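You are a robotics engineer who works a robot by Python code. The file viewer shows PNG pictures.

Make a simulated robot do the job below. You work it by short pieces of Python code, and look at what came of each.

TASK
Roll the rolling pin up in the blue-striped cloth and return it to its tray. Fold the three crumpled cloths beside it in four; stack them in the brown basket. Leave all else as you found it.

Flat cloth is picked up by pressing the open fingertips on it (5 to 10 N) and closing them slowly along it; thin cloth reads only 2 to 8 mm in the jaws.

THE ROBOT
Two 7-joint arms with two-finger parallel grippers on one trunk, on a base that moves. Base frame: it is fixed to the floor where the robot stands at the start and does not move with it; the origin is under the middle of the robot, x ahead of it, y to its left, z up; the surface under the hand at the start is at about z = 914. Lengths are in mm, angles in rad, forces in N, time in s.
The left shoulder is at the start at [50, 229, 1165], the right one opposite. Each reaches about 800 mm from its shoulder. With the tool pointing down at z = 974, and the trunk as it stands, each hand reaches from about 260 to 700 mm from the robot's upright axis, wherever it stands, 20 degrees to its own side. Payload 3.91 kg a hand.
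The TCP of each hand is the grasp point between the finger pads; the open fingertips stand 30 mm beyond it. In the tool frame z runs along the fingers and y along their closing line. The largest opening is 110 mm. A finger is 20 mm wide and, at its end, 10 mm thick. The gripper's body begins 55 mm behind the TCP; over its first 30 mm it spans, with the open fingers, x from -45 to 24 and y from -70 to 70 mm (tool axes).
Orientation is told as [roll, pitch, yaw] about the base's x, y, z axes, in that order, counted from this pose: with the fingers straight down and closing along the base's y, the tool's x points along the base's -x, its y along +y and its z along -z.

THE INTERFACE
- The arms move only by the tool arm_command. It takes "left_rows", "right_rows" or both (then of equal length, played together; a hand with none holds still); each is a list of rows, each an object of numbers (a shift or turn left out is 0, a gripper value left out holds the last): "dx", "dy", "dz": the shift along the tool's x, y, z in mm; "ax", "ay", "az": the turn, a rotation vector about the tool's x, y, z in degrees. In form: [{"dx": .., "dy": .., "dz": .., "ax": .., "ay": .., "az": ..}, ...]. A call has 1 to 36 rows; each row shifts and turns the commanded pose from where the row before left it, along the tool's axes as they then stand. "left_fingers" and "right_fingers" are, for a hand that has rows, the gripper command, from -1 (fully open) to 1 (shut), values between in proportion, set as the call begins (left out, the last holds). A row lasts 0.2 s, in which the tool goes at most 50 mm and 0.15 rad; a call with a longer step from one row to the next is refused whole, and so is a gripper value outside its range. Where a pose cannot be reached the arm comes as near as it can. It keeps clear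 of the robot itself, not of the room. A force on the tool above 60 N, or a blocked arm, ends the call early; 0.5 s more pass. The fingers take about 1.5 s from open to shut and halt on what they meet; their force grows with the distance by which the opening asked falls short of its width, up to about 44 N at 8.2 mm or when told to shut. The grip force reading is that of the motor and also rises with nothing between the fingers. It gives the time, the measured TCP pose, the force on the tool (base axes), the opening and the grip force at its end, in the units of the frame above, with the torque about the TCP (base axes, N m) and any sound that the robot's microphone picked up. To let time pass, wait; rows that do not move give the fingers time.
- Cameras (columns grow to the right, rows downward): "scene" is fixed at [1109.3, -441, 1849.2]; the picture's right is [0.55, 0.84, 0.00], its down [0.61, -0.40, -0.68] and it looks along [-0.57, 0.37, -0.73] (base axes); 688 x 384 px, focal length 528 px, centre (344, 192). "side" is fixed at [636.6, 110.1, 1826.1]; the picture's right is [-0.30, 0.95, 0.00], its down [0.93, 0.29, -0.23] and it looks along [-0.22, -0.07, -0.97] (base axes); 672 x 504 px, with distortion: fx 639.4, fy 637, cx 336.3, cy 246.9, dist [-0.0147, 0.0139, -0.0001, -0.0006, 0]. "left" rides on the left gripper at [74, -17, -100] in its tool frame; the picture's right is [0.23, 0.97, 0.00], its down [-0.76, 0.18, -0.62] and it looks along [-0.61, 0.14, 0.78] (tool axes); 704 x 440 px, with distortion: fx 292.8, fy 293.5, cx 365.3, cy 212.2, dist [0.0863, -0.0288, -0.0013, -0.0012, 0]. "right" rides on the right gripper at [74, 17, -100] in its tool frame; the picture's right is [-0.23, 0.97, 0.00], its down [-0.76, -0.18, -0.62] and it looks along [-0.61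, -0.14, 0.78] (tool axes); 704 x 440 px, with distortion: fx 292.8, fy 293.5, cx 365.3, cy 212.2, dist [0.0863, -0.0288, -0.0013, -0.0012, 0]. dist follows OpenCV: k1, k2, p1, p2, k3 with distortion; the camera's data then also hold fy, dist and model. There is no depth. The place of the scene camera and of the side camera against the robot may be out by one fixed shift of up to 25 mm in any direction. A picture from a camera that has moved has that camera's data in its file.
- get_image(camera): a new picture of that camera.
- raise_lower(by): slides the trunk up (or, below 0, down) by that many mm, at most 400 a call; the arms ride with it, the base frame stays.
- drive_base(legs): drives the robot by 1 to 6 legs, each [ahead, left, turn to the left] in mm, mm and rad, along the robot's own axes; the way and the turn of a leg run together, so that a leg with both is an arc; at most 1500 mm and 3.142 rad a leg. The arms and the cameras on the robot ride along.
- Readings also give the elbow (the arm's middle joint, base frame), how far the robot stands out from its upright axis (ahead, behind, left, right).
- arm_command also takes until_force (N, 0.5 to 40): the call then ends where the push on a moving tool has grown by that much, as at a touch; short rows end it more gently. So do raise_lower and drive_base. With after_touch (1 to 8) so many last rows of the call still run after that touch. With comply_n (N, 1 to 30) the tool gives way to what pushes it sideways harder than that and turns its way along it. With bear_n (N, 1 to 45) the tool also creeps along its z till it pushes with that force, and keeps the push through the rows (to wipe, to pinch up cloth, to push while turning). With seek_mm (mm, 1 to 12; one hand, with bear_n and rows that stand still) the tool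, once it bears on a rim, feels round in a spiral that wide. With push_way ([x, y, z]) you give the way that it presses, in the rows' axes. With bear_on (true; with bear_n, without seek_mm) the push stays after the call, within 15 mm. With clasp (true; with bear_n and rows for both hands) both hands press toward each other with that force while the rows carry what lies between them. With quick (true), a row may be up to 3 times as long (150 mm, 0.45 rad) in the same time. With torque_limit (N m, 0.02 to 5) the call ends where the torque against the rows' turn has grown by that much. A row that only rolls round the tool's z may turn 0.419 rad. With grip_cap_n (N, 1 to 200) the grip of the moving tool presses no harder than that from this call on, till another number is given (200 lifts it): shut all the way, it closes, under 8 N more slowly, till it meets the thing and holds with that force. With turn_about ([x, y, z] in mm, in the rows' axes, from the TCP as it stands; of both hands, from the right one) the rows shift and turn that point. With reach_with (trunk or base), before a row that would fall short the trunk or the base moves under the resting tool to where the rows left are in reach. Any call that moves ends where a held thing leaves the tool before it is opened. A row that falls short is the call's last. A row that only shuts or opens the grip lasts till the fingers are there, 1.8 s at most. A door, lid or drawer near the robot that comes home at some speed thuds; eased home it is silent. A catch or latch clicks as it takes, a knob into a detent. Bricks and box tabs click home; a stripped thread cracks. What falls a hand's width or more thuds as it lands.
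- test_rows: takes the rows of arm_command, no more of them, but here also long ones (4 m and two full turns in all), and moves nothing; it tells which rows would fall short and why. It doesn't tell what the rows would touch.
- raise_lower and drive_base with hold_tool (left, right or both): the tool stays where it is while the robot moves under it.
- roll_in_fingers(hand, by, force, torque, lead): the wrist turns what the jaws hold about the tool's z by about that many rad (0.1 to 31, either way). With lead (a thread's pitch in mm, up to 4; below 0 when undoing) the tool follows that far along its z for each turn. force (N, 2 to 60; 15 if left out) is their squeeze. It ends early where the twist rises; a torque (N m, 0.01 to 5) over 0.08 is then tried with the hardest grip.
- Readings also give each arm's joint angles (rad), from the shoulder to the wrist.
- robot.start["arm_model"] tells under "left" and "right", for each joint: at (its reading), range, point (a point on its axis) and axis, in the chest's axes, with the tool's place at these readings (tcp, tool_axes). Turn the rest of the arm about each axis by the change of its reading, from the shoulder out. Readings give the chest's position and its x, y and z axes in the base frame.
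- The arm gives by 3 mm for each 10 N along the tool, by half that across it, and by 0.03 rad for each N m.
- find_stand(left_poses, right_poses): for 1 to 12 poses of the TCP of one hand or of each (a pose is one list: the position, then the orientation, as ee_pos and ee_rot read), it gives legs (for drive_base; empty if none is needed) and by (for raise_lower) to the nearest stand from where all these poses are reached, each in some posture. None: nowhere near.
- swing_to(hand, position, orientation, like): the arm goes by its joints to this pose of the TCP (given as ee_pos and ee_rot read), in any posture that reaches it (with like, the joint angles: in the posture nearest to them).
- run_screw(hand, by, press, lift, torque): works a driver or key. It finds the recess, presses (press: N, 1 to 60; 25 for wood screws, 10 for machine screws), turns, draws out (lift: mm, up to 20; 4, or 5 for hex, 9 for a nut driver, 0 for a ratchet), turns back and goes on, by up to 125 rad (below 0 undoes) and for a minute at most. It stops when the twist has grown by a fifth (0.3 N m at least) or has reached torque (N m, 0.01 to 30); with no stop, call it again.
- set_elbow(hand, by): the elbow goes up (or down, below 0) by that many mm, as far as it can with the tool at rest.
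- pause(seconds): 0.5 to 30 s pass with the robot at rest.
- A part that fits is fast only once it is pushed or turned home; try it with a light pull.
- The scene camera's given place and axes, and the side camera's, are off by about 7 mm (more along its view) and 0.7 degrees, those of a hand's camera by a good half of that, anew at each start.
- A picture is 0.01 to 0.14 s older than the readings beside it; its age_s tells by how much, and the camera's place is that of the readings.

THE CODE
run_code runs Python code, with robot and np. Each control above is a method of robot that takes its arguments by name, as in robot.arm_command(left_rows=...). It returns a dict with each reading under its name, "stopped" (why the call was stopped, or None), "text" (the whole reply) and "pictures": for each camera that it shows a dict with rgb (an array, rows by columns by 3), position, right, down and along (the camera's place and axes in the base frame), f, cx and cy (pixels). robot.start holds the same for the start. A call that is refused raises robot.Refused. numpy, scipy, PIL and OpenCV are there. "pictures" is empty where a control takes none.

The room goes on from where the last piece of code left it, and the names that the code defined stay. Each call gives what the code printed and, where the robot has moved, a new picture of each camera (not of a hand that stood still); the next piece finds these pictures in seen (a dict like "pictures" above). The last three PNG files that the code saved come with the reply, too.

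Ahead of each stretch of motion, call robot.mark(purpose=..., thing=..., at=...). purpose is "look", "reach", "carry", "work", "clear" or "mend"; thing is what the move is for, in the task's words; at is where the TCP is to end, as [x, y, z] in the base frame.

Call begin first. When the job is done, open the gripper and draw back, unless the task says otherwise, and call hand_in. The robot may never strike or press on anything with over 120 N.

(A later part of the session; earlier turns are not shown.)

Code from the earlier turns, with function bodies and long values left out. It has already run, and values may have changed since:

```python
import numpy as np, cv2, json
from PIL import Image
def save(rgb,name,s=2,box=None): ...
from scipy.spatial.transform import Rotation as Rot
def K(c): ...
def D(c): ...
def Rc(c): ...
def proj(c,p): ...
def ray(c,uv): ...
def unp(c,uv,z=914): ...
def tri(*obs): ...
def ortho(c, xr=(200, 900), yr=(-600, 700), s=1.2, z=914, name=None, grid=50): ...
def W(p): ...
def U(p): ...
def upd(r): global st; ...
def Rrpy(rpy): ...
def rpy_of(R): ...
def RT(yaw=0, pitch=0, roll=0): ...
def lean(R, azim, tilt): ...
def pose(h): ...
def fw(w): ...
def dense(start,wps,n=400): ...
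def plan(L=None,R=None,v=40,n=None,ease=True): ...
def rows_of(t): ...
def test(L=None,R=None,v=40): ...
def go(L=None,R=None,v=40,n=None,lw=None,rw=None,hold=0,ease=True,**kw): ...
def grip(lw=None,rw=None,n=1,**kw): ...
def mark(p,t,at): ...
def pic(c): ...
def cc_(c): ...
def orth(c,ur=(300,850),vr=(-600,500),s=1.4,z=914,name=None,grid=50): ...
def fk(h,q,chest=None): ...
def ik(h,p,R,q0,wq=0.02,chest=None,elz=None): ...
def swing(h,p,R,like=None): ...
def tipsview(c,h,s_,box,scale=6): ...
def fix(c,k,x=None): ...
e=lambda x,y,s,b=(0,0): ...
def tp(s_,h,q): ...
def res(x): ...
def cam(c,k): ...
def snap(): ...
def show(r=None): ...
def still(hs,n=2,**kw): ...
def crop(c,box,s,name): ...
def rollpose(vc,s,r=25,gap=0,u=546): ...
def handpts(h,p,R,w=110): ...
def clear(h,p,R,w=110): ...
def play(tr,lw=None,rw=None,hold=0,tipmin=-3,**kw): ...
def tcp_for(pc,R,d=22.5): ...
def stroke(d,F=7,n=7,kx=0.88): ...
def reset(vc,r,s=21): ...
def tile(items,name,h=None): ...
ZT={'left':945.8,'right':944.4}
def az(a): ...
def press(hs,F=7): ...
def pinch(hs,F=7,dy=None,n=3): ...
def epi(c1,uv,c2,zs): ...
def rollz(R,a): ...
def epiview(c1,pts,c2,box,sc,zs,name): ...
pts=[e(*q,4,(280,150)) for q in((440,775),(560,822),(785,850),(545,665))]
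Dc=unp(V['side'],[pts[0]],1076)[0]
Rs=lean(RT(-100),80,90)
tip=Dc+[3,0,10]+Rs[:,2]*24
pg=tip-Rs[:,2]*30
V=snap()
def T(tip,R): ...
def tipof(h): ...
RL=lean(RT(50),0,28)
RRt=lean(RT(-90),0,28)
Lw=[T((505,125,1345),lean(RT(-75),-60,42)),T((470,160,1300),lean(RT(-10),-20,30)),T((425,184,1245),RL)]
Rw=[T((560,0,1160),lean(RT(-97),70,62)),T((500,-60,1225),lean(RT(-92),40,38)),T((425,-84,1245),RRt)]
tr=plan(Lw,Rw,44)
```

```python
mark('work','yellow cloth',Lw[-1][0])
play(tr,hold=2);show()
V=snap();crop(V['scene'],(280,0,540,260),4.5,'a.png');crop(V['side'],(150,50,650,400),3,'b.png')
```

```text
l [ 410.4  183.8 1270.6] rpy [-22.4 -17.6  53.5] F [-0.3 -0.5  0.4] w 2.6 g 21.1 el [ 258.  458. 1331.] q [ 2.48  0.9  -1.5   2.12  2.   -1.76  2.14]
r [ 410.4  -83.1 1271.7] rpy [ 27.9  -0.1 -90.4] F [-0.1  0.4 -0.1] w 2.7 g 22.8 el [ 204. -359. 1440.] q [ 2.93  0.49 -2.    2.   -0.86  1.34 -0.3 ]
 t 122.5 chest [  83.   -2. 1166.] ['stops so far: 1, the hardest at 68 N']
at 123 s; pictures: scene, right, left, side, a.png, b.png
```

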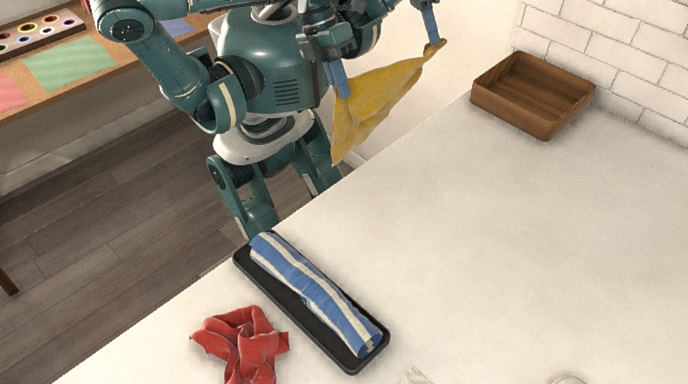

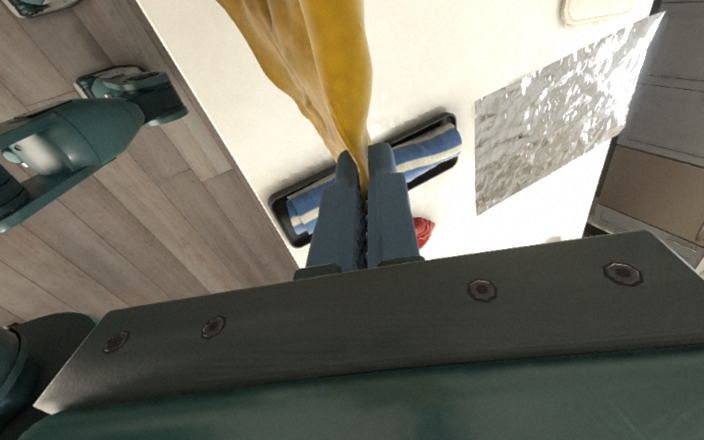

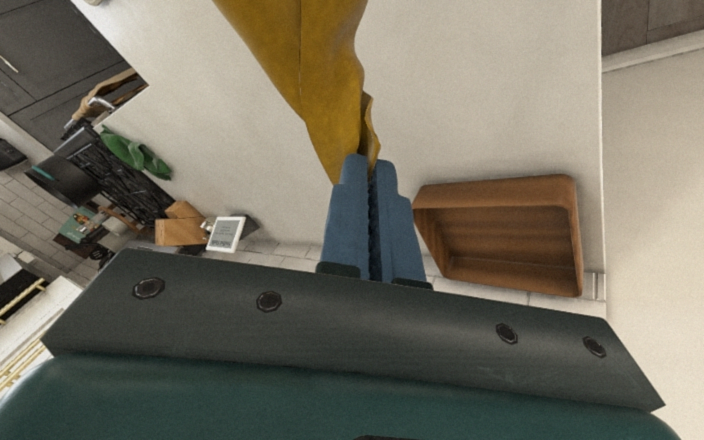

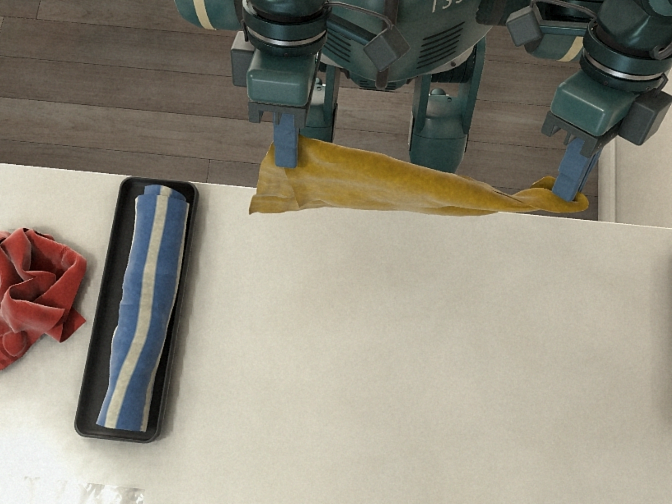

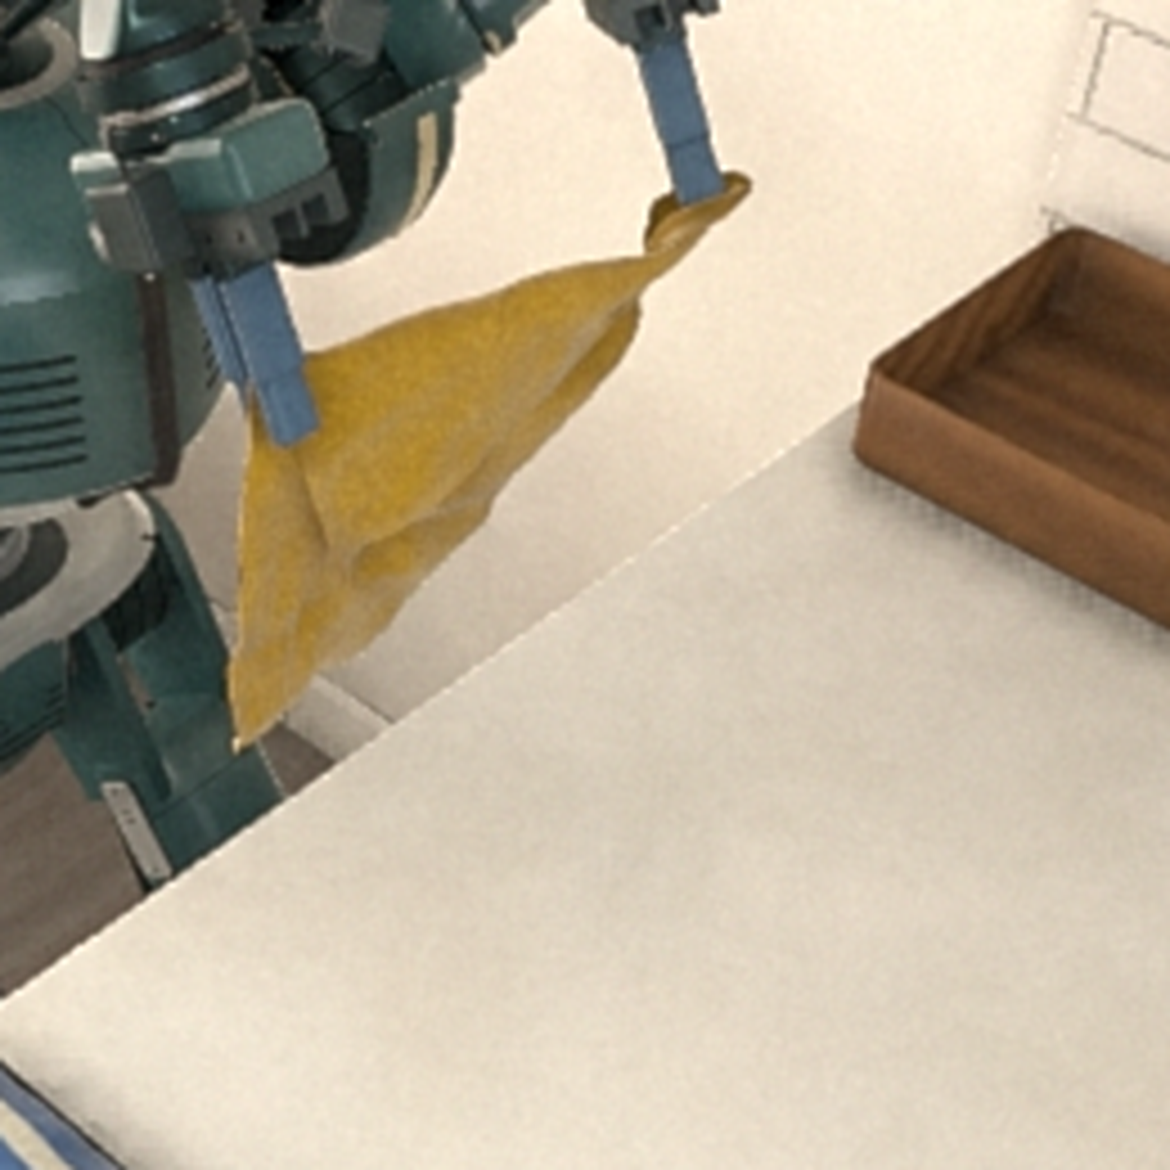

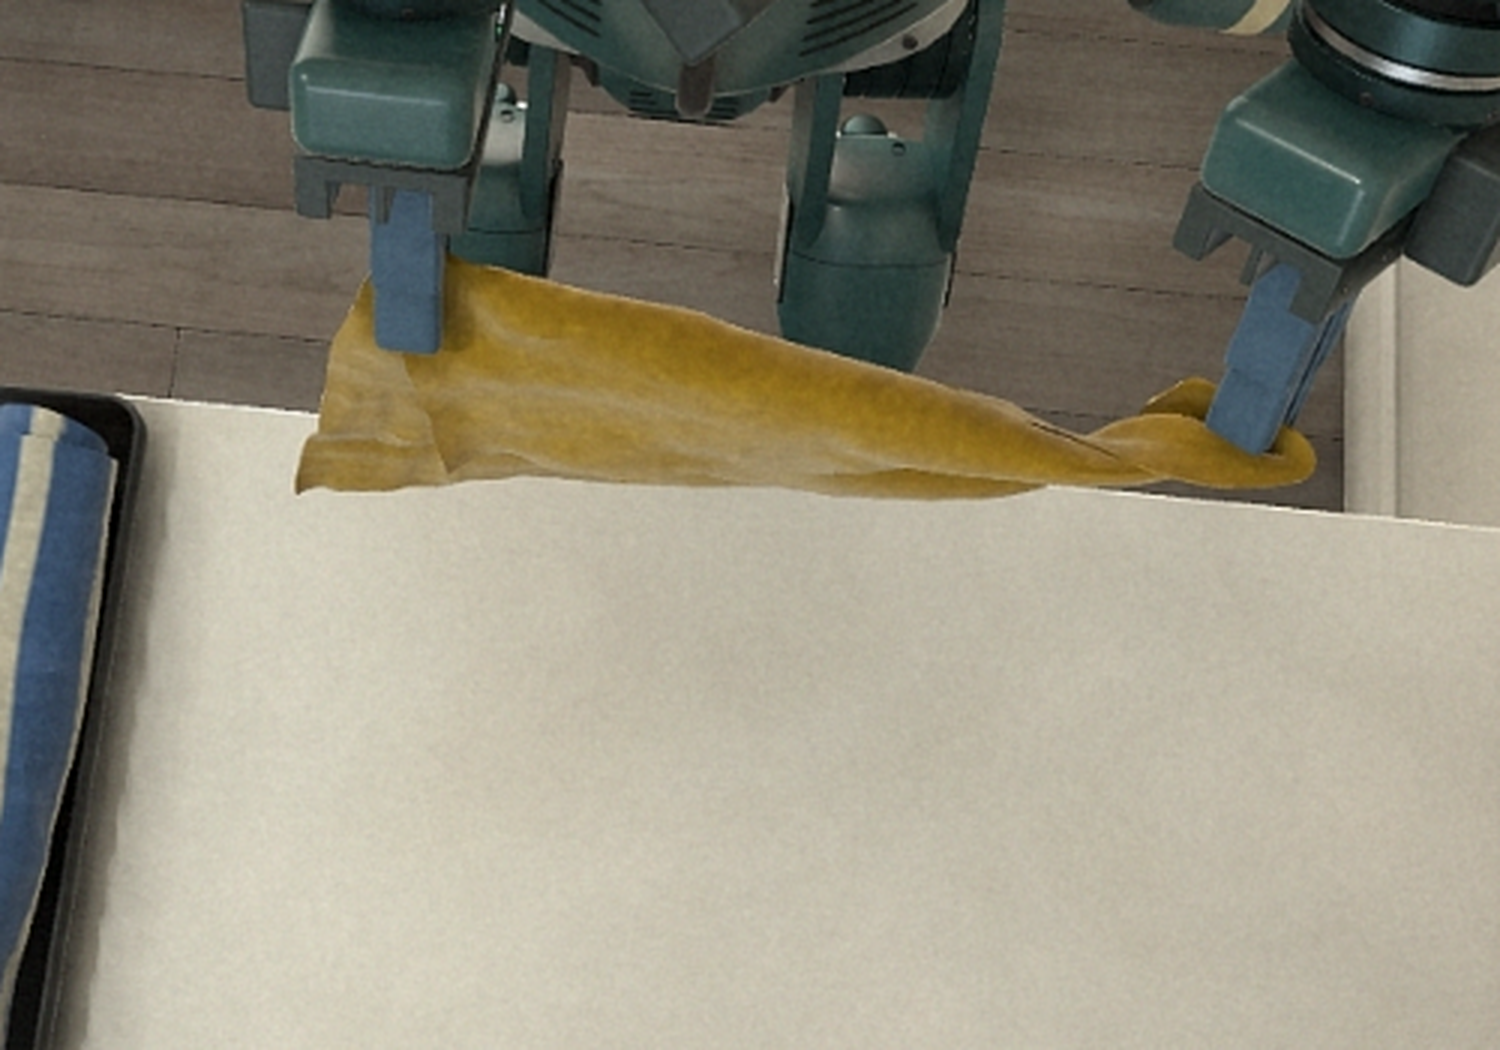

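```python
mark('mend','yellow cloth',pose('left')[0])
rows=[{'az':8}]+[{'az':20}]*13+[{'az':8}]+[{'dz':0}]*2
print(robot.test_rows(left_rows=rows)['text'])
upd(robot.arm_command(left_rows=rows));show()
V=snap();crop(V['scene'],(280,0,540,260),4.5,'a.png');crop(V['side'],(150,50,650,400),3,'b.png')
```

```text
every row is in reach
l [ 410.9  184.1 1271. ] rpy [-20.8  19.  130.5] F [-0.3 -0.6  0.3] w 2.6 g 21.2 el [ 284.  455. 1313.] q [ 2.31  0.88 -1.31  2.11  1.96 -1.86 -2.64]
r [ 410.6  -83.2 1271.5] rpy [ 27.9  -0.  -90.4] F [-0.1  0.2 -0.3] w 2.7 g 22.9 el [ 204. -359. 1441.] q [ 2.93  0.49 -2.    2.   -0.86  1.34 -0.3 ]
 t 126.6 chest [  83.   -2. 1167.] ['stops so far: 1, the hardest at 68 N']
at 128 s; pictures: scene, left, side, a.png, b.png
```

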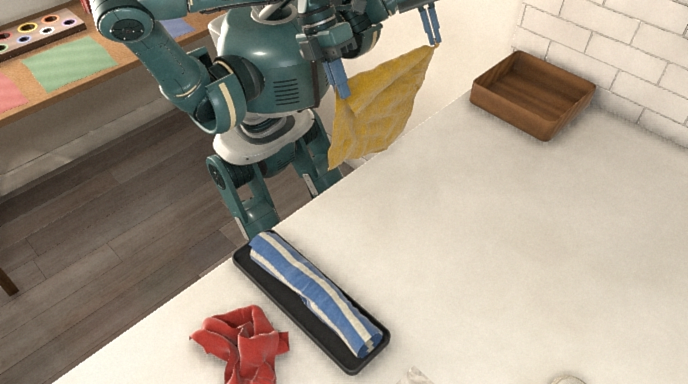

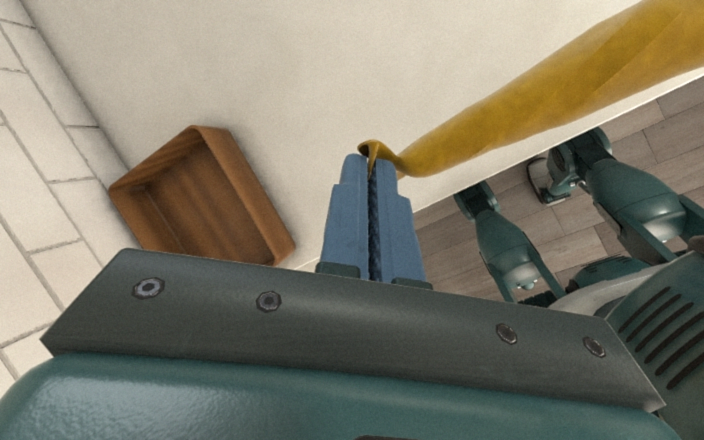

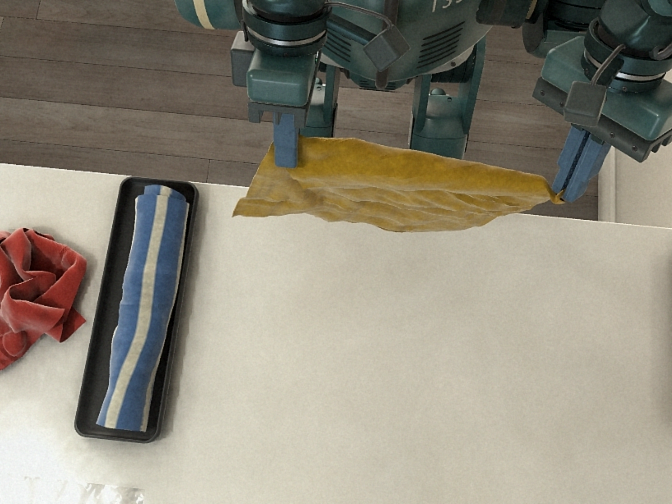

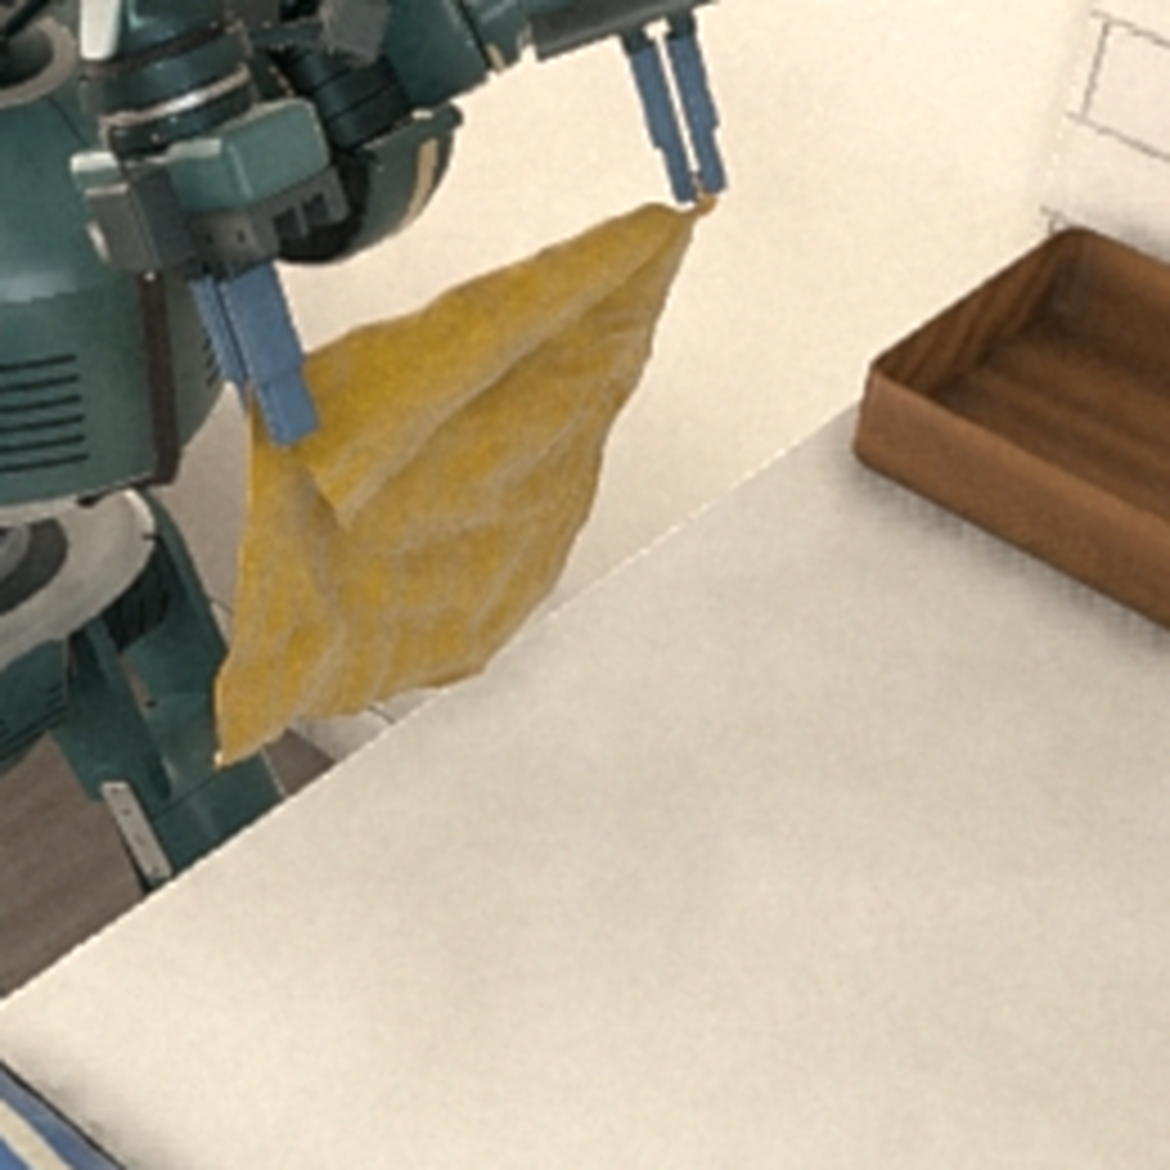

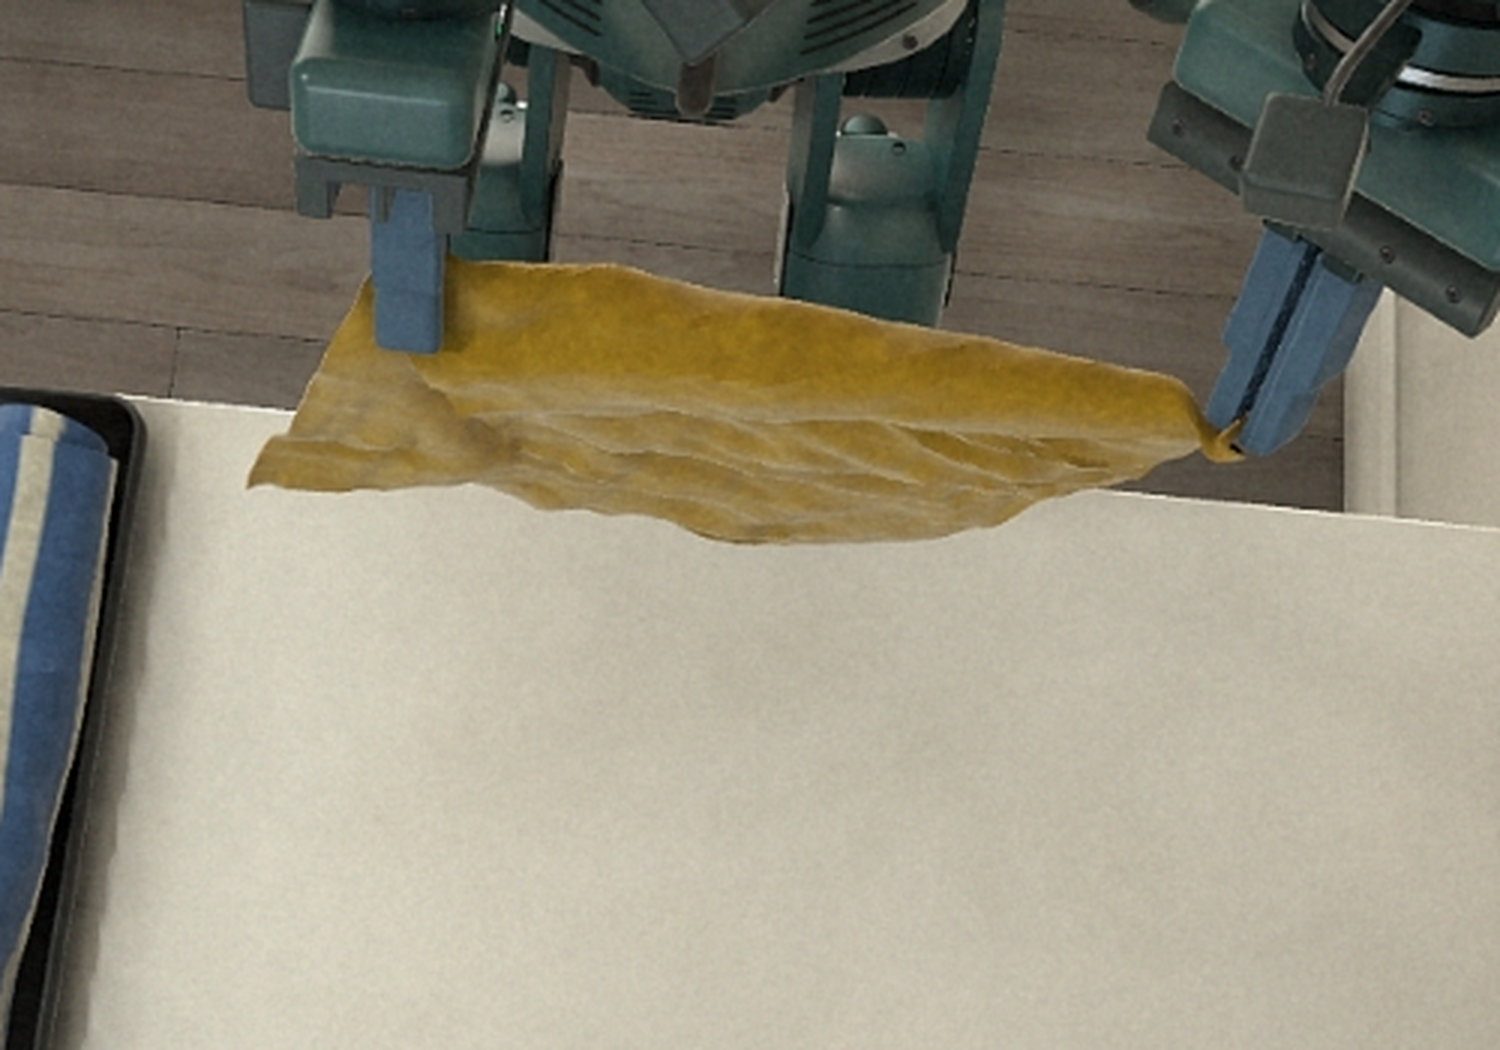

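```python
print('C',tri((V['side'],e(248,487,3,(150,50))),(V['scene'],e(218,765,4.5,(280,0)))))
print(tipof('left'),tipof('right'))
pts=[e(*q,3,(150,50)) for q in((740,543),(990,527),(600,264),(900,322),(1175,375))]
epiview(V['side'],pts,V['scene'],(310,20,460,190),7,range(940,1300,10),'a.png')
tile([(V['left'],(320,0,704,220),3)],'b.png');tile([(V['right'],(150,0,450,220),4)],'c.png')
```

```text
C (array([ 449.9, -154. , 1113.1]), [2.7, 2.7])
[ 424.92523298  184.11136444 1244.4864014 ] [ 424.60177447  -83.26848384 1244.98777709]
at 128 s; pictures: a.png, b.png, c.png
```

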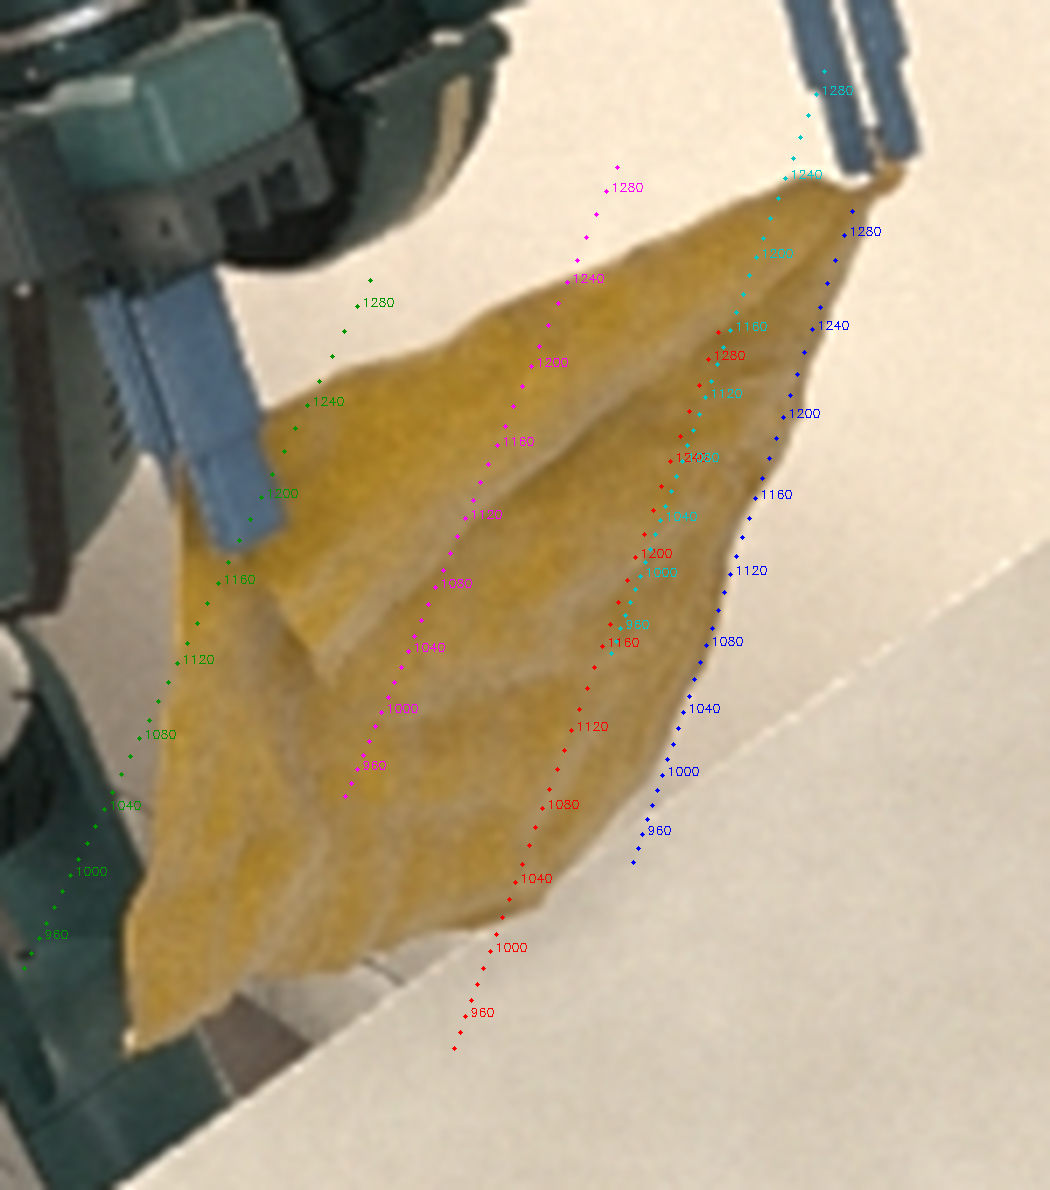

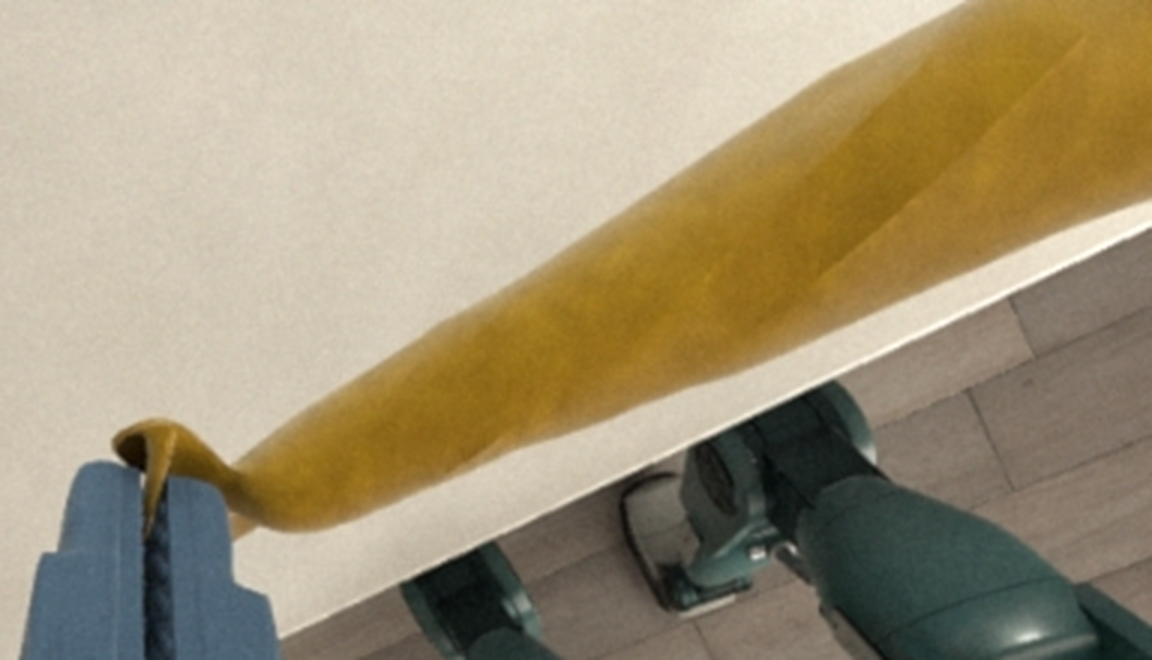

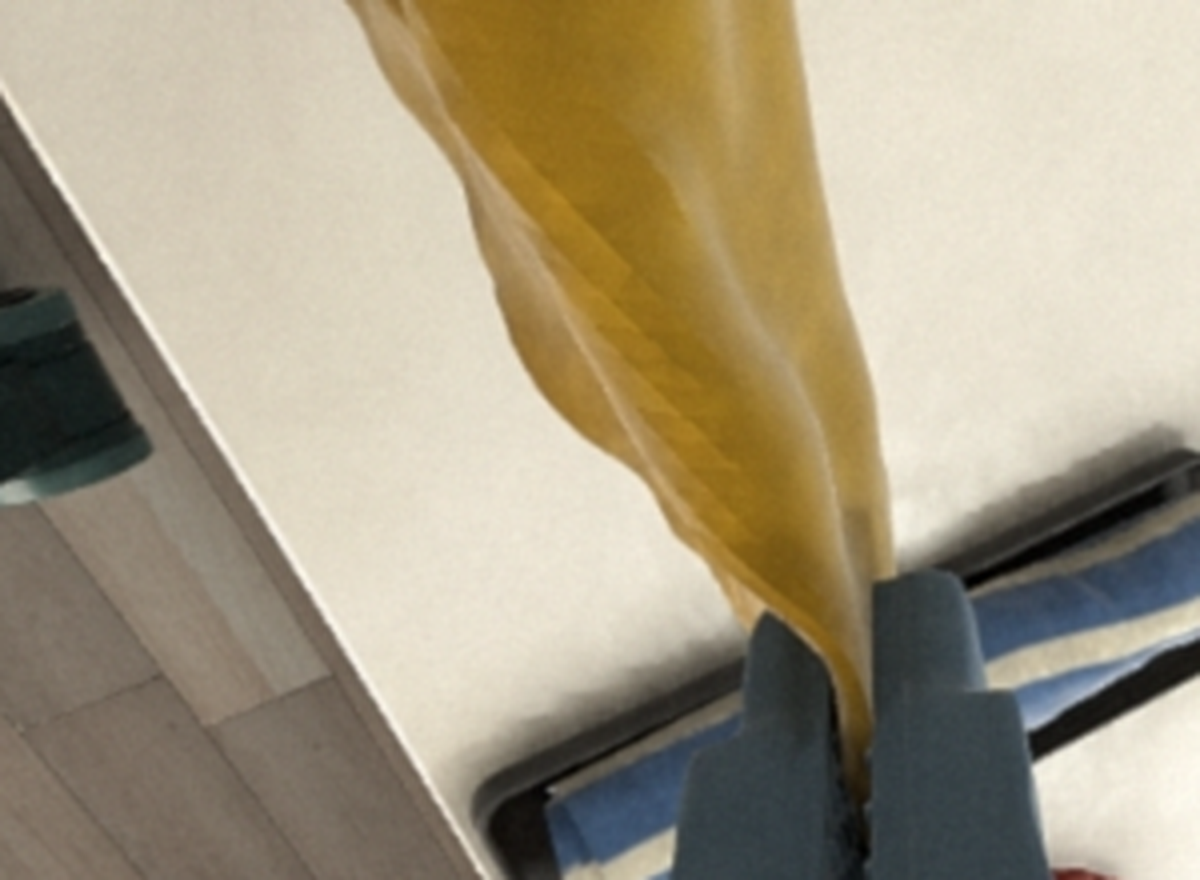

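```python
RL0=pose('left')[1]
def yawof(R):
    z=R[:,2];ax=np.cross(z,[0,0,-1]);n=np.linalg.norm(ax)
    Rv=(Rot.from_rotvec(ax/n*np.arctan2(n,-z[2])).as_matrix() if n>1e-6 else np.eye(3))@R
    return np.degrees(np.arctan2(-Rv[1,0],-Rv[0,0]))
print(yawof(RL0))
Lw=[T((408,185,1185),lean(RT(132),0,25)),T((490,185,1125),lean(RT(145),0,22)),T((590,185,1030),lean(RT(160),0,18)),T((675,185,950),lean(RT(175),0,12)),T((715,185,922),lean(RT(182),0,10))]
Rw=[T((400,-62,1082),lean(RT(-90),0,18)),T((440,-62,1035),lean(RT(-95),0,14)),T((500,-62,980),lean(RT(-102),0,10)),T((573,-62,938),lean(RT(-110),0,8)),T((612,-62,922),lean(RT(-113),0,8))]
tr=plan(Lw,Rw,26)
def gaps(tr): return [round(float(np.linalg.norm((a[0]+a[1][:,2]*30)-(b[0]+b[1][:,2]*30)))) for a,b in zip(tr['left'],tr['right'])]
print(gaps(tr));r=test(Lw,Rw,26)
if 'every row' in r['text']:
    mark('work','yellow cloth',Lw[-1][0]);play(tr);show()
    V=snap();ortho(V['side'],(340,790),(-200,300),2.4,916,'a.png');crop(V['scene'],(300,100,560,330),5,'b.png')
```

```text
134.04204572115725
[267, 266, 263, 262, 263, 264, 265, 267, 268, 268, 268, 268, 268, 267, 267, 267, 267, 268, 268, 268, 268, 267, 267, 268, 268, 268]
every row is in reach
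l [710.5 184.6 952.4] rpy [   0.5    9.9 -178. ] F [-0.6 -0.7  0.7] w 2.6 g 20.8 el [ 421.  338. 1169.] q [ 1.59  0.42 -1.71  1.04  1.56 -1.32 -2.48]
r [608.3 -61.3 952.1] rpy [   7.2    3.2 -112.7] F [-0.   0.8  0.9] w 2.7 g 22.6 el [ 424. -286. 1264.] q [ 1.94  0.24 -2.19  1.47 -1.25  1.04 -0.09]
 t 133.7 chest [  83.   -2. 1165.] ['stops so far: 1, the hardest at 68 N']
at 134 s; pictures: scene, right, left, side, a.png, b.png
```

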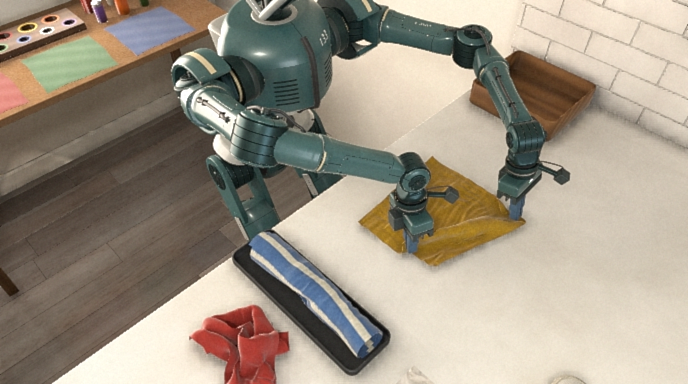

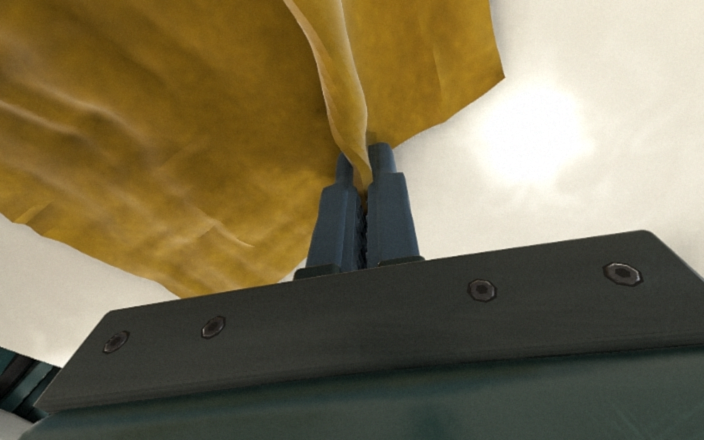

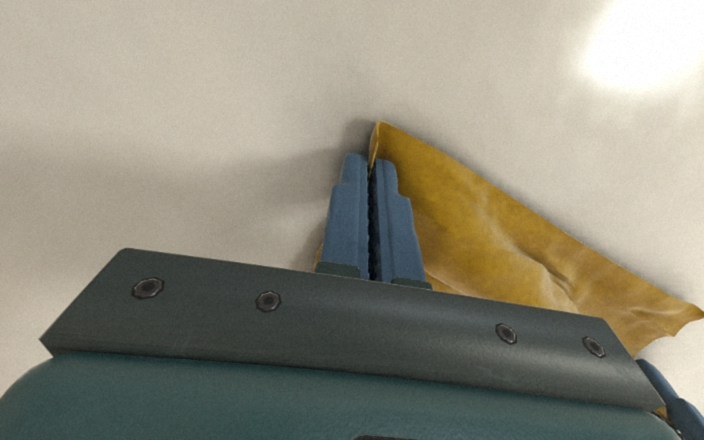

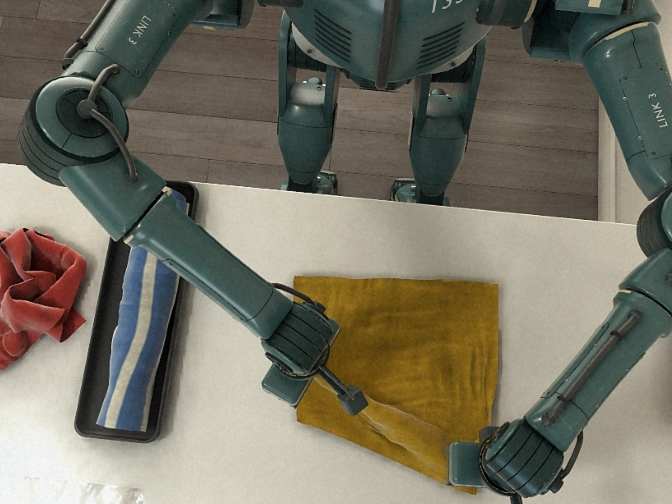

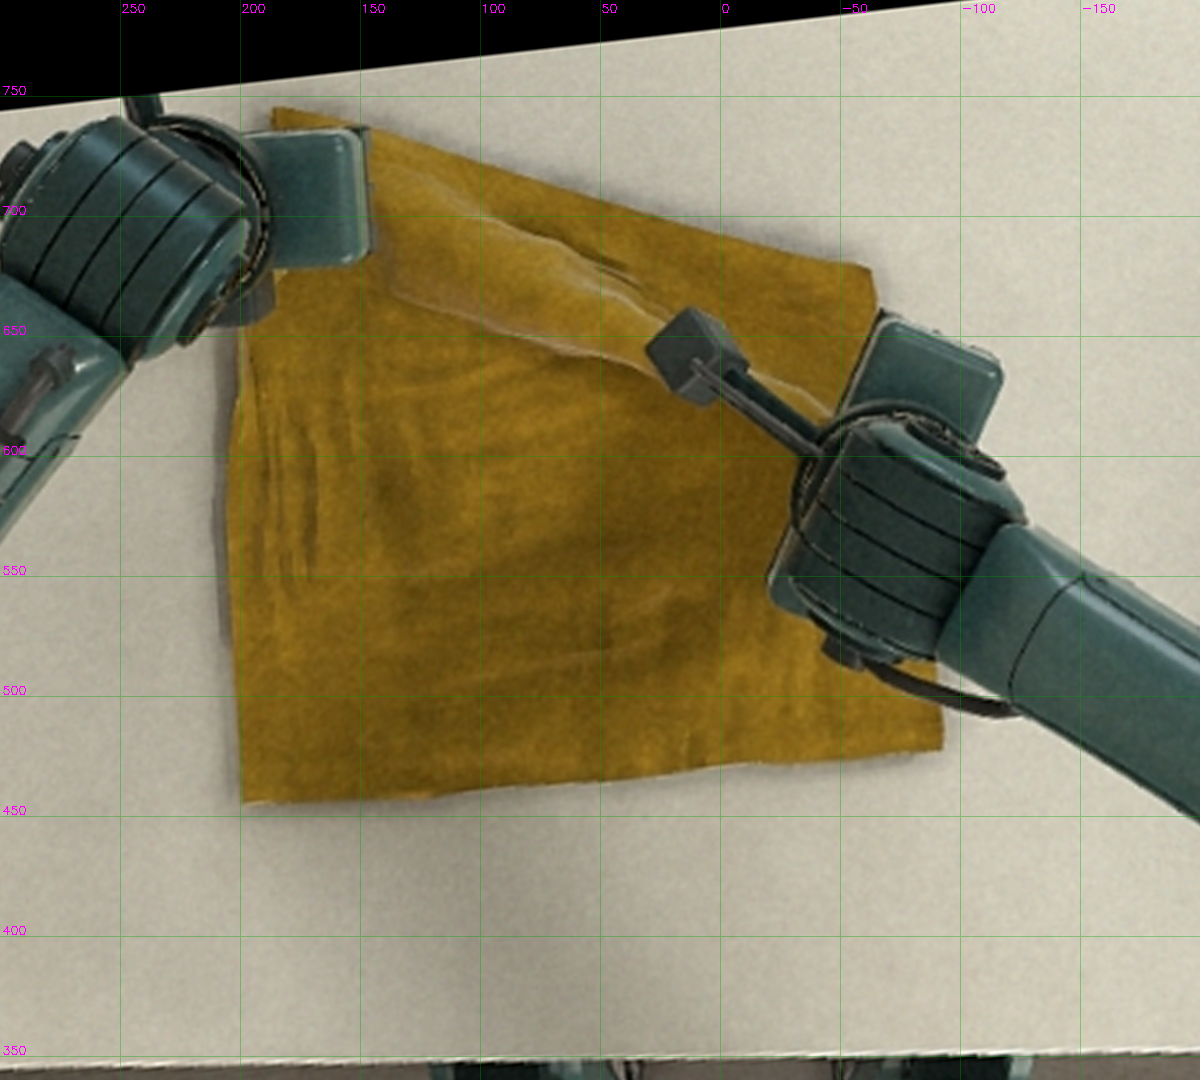

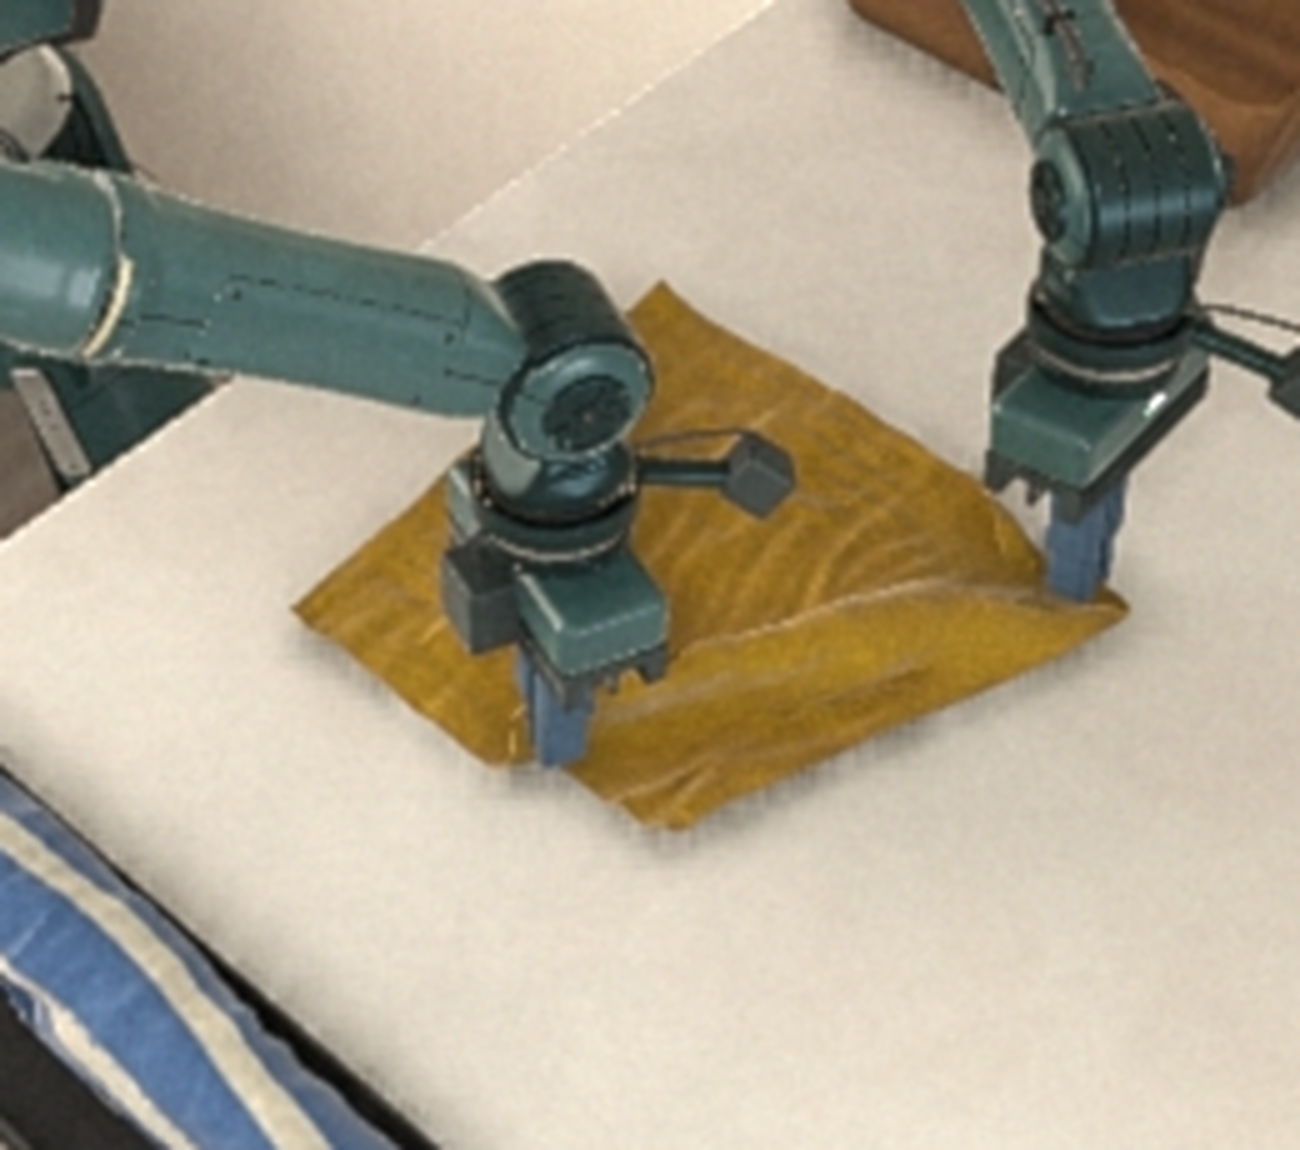

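```python
def edgegrasp(c,other,inner_sign,along=14,inn=21):
    c=np.r_[c[:2],0.];o=np.r_[other[:2],0.];t=(o-c)/np.linalg.norm(o-c);n=np.array([-t[1],t[0],0])*inner_sign
    return c+t*along+n*inn,n
B=np.array([455.5,200]);Cc=np.array([478,-93])
gl,n=edgegrasp(B,Cc,+1);gr,n2=edgegrasp(Cc,B,-1);print(gl,gr,n,n2)
yaw=np.degrees(np.arctan2(n[1],n[0]))-90
gl[2]=ZT['left']+4;gr[2]=ZT['right']+4
mark('clear','yellow cloth',gl)
grip(lw=32,rw=32)
pl,Rl=pose('left');pr,Rr_=pose('right')
mark('reach','yellow cloth',gl)
go(L=[(pl+[-4,0,38],Rl),((590,187,1005),RT(228)),(gl+[6,0,35],RT(yaw-4)),(gl+[0,0,12],RT(yaw))],R=[(pr+[-4,0,45],Rr_),((555,-70,1005),RT(-100)),(gr+[6,0,35],RT(yaw-2)),(gr+[0,0,12],RT(yaw))],v=44);show()
V=snap();ortho(V['side'],(340,790),(-200,300),2.4,916,'a.png');crop(V['scene'],(300,100,560,330),5,'b.png')
tile([(V['left'],(220,60,520,280),2.8),(V['right'],(220,60,520,280),2.8)],'c.png')
```

```text
[477.5102836  187.64899129   0.        ] [497.8664248  -77.43320311   0.        ] [0.99706449 0.07656639 0.        ] [ 0.99706449  0.07656639 -0.        ]
l [477.1 187.4 960.9] rpy [  0.3  -0.1 -85.6] F [0.  0.  0.4] w 31.6 g 0.0 el [ 343.  455. 1189.] q [ 1.69  0.87 -1.77  2.06  1.59 -1.44 -0.32]
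r [497.7 -77.  960.3] rpy [ -0.1  -0.1 -85.7] F [-0.2 -0.1  0. ] w 31.7 g 0.1 el [ 406. -332. 1280.] q [ 2.    0.39 -2.14  1.87 -1.26  1.1  -0.35]
 t 138.2 chest [  83.   -2. 1167.] ['stops so far: 1, the hardest at 68 N']
at 138 s; pictures: scene, right, left, side, a.png, b.png, c.png
```

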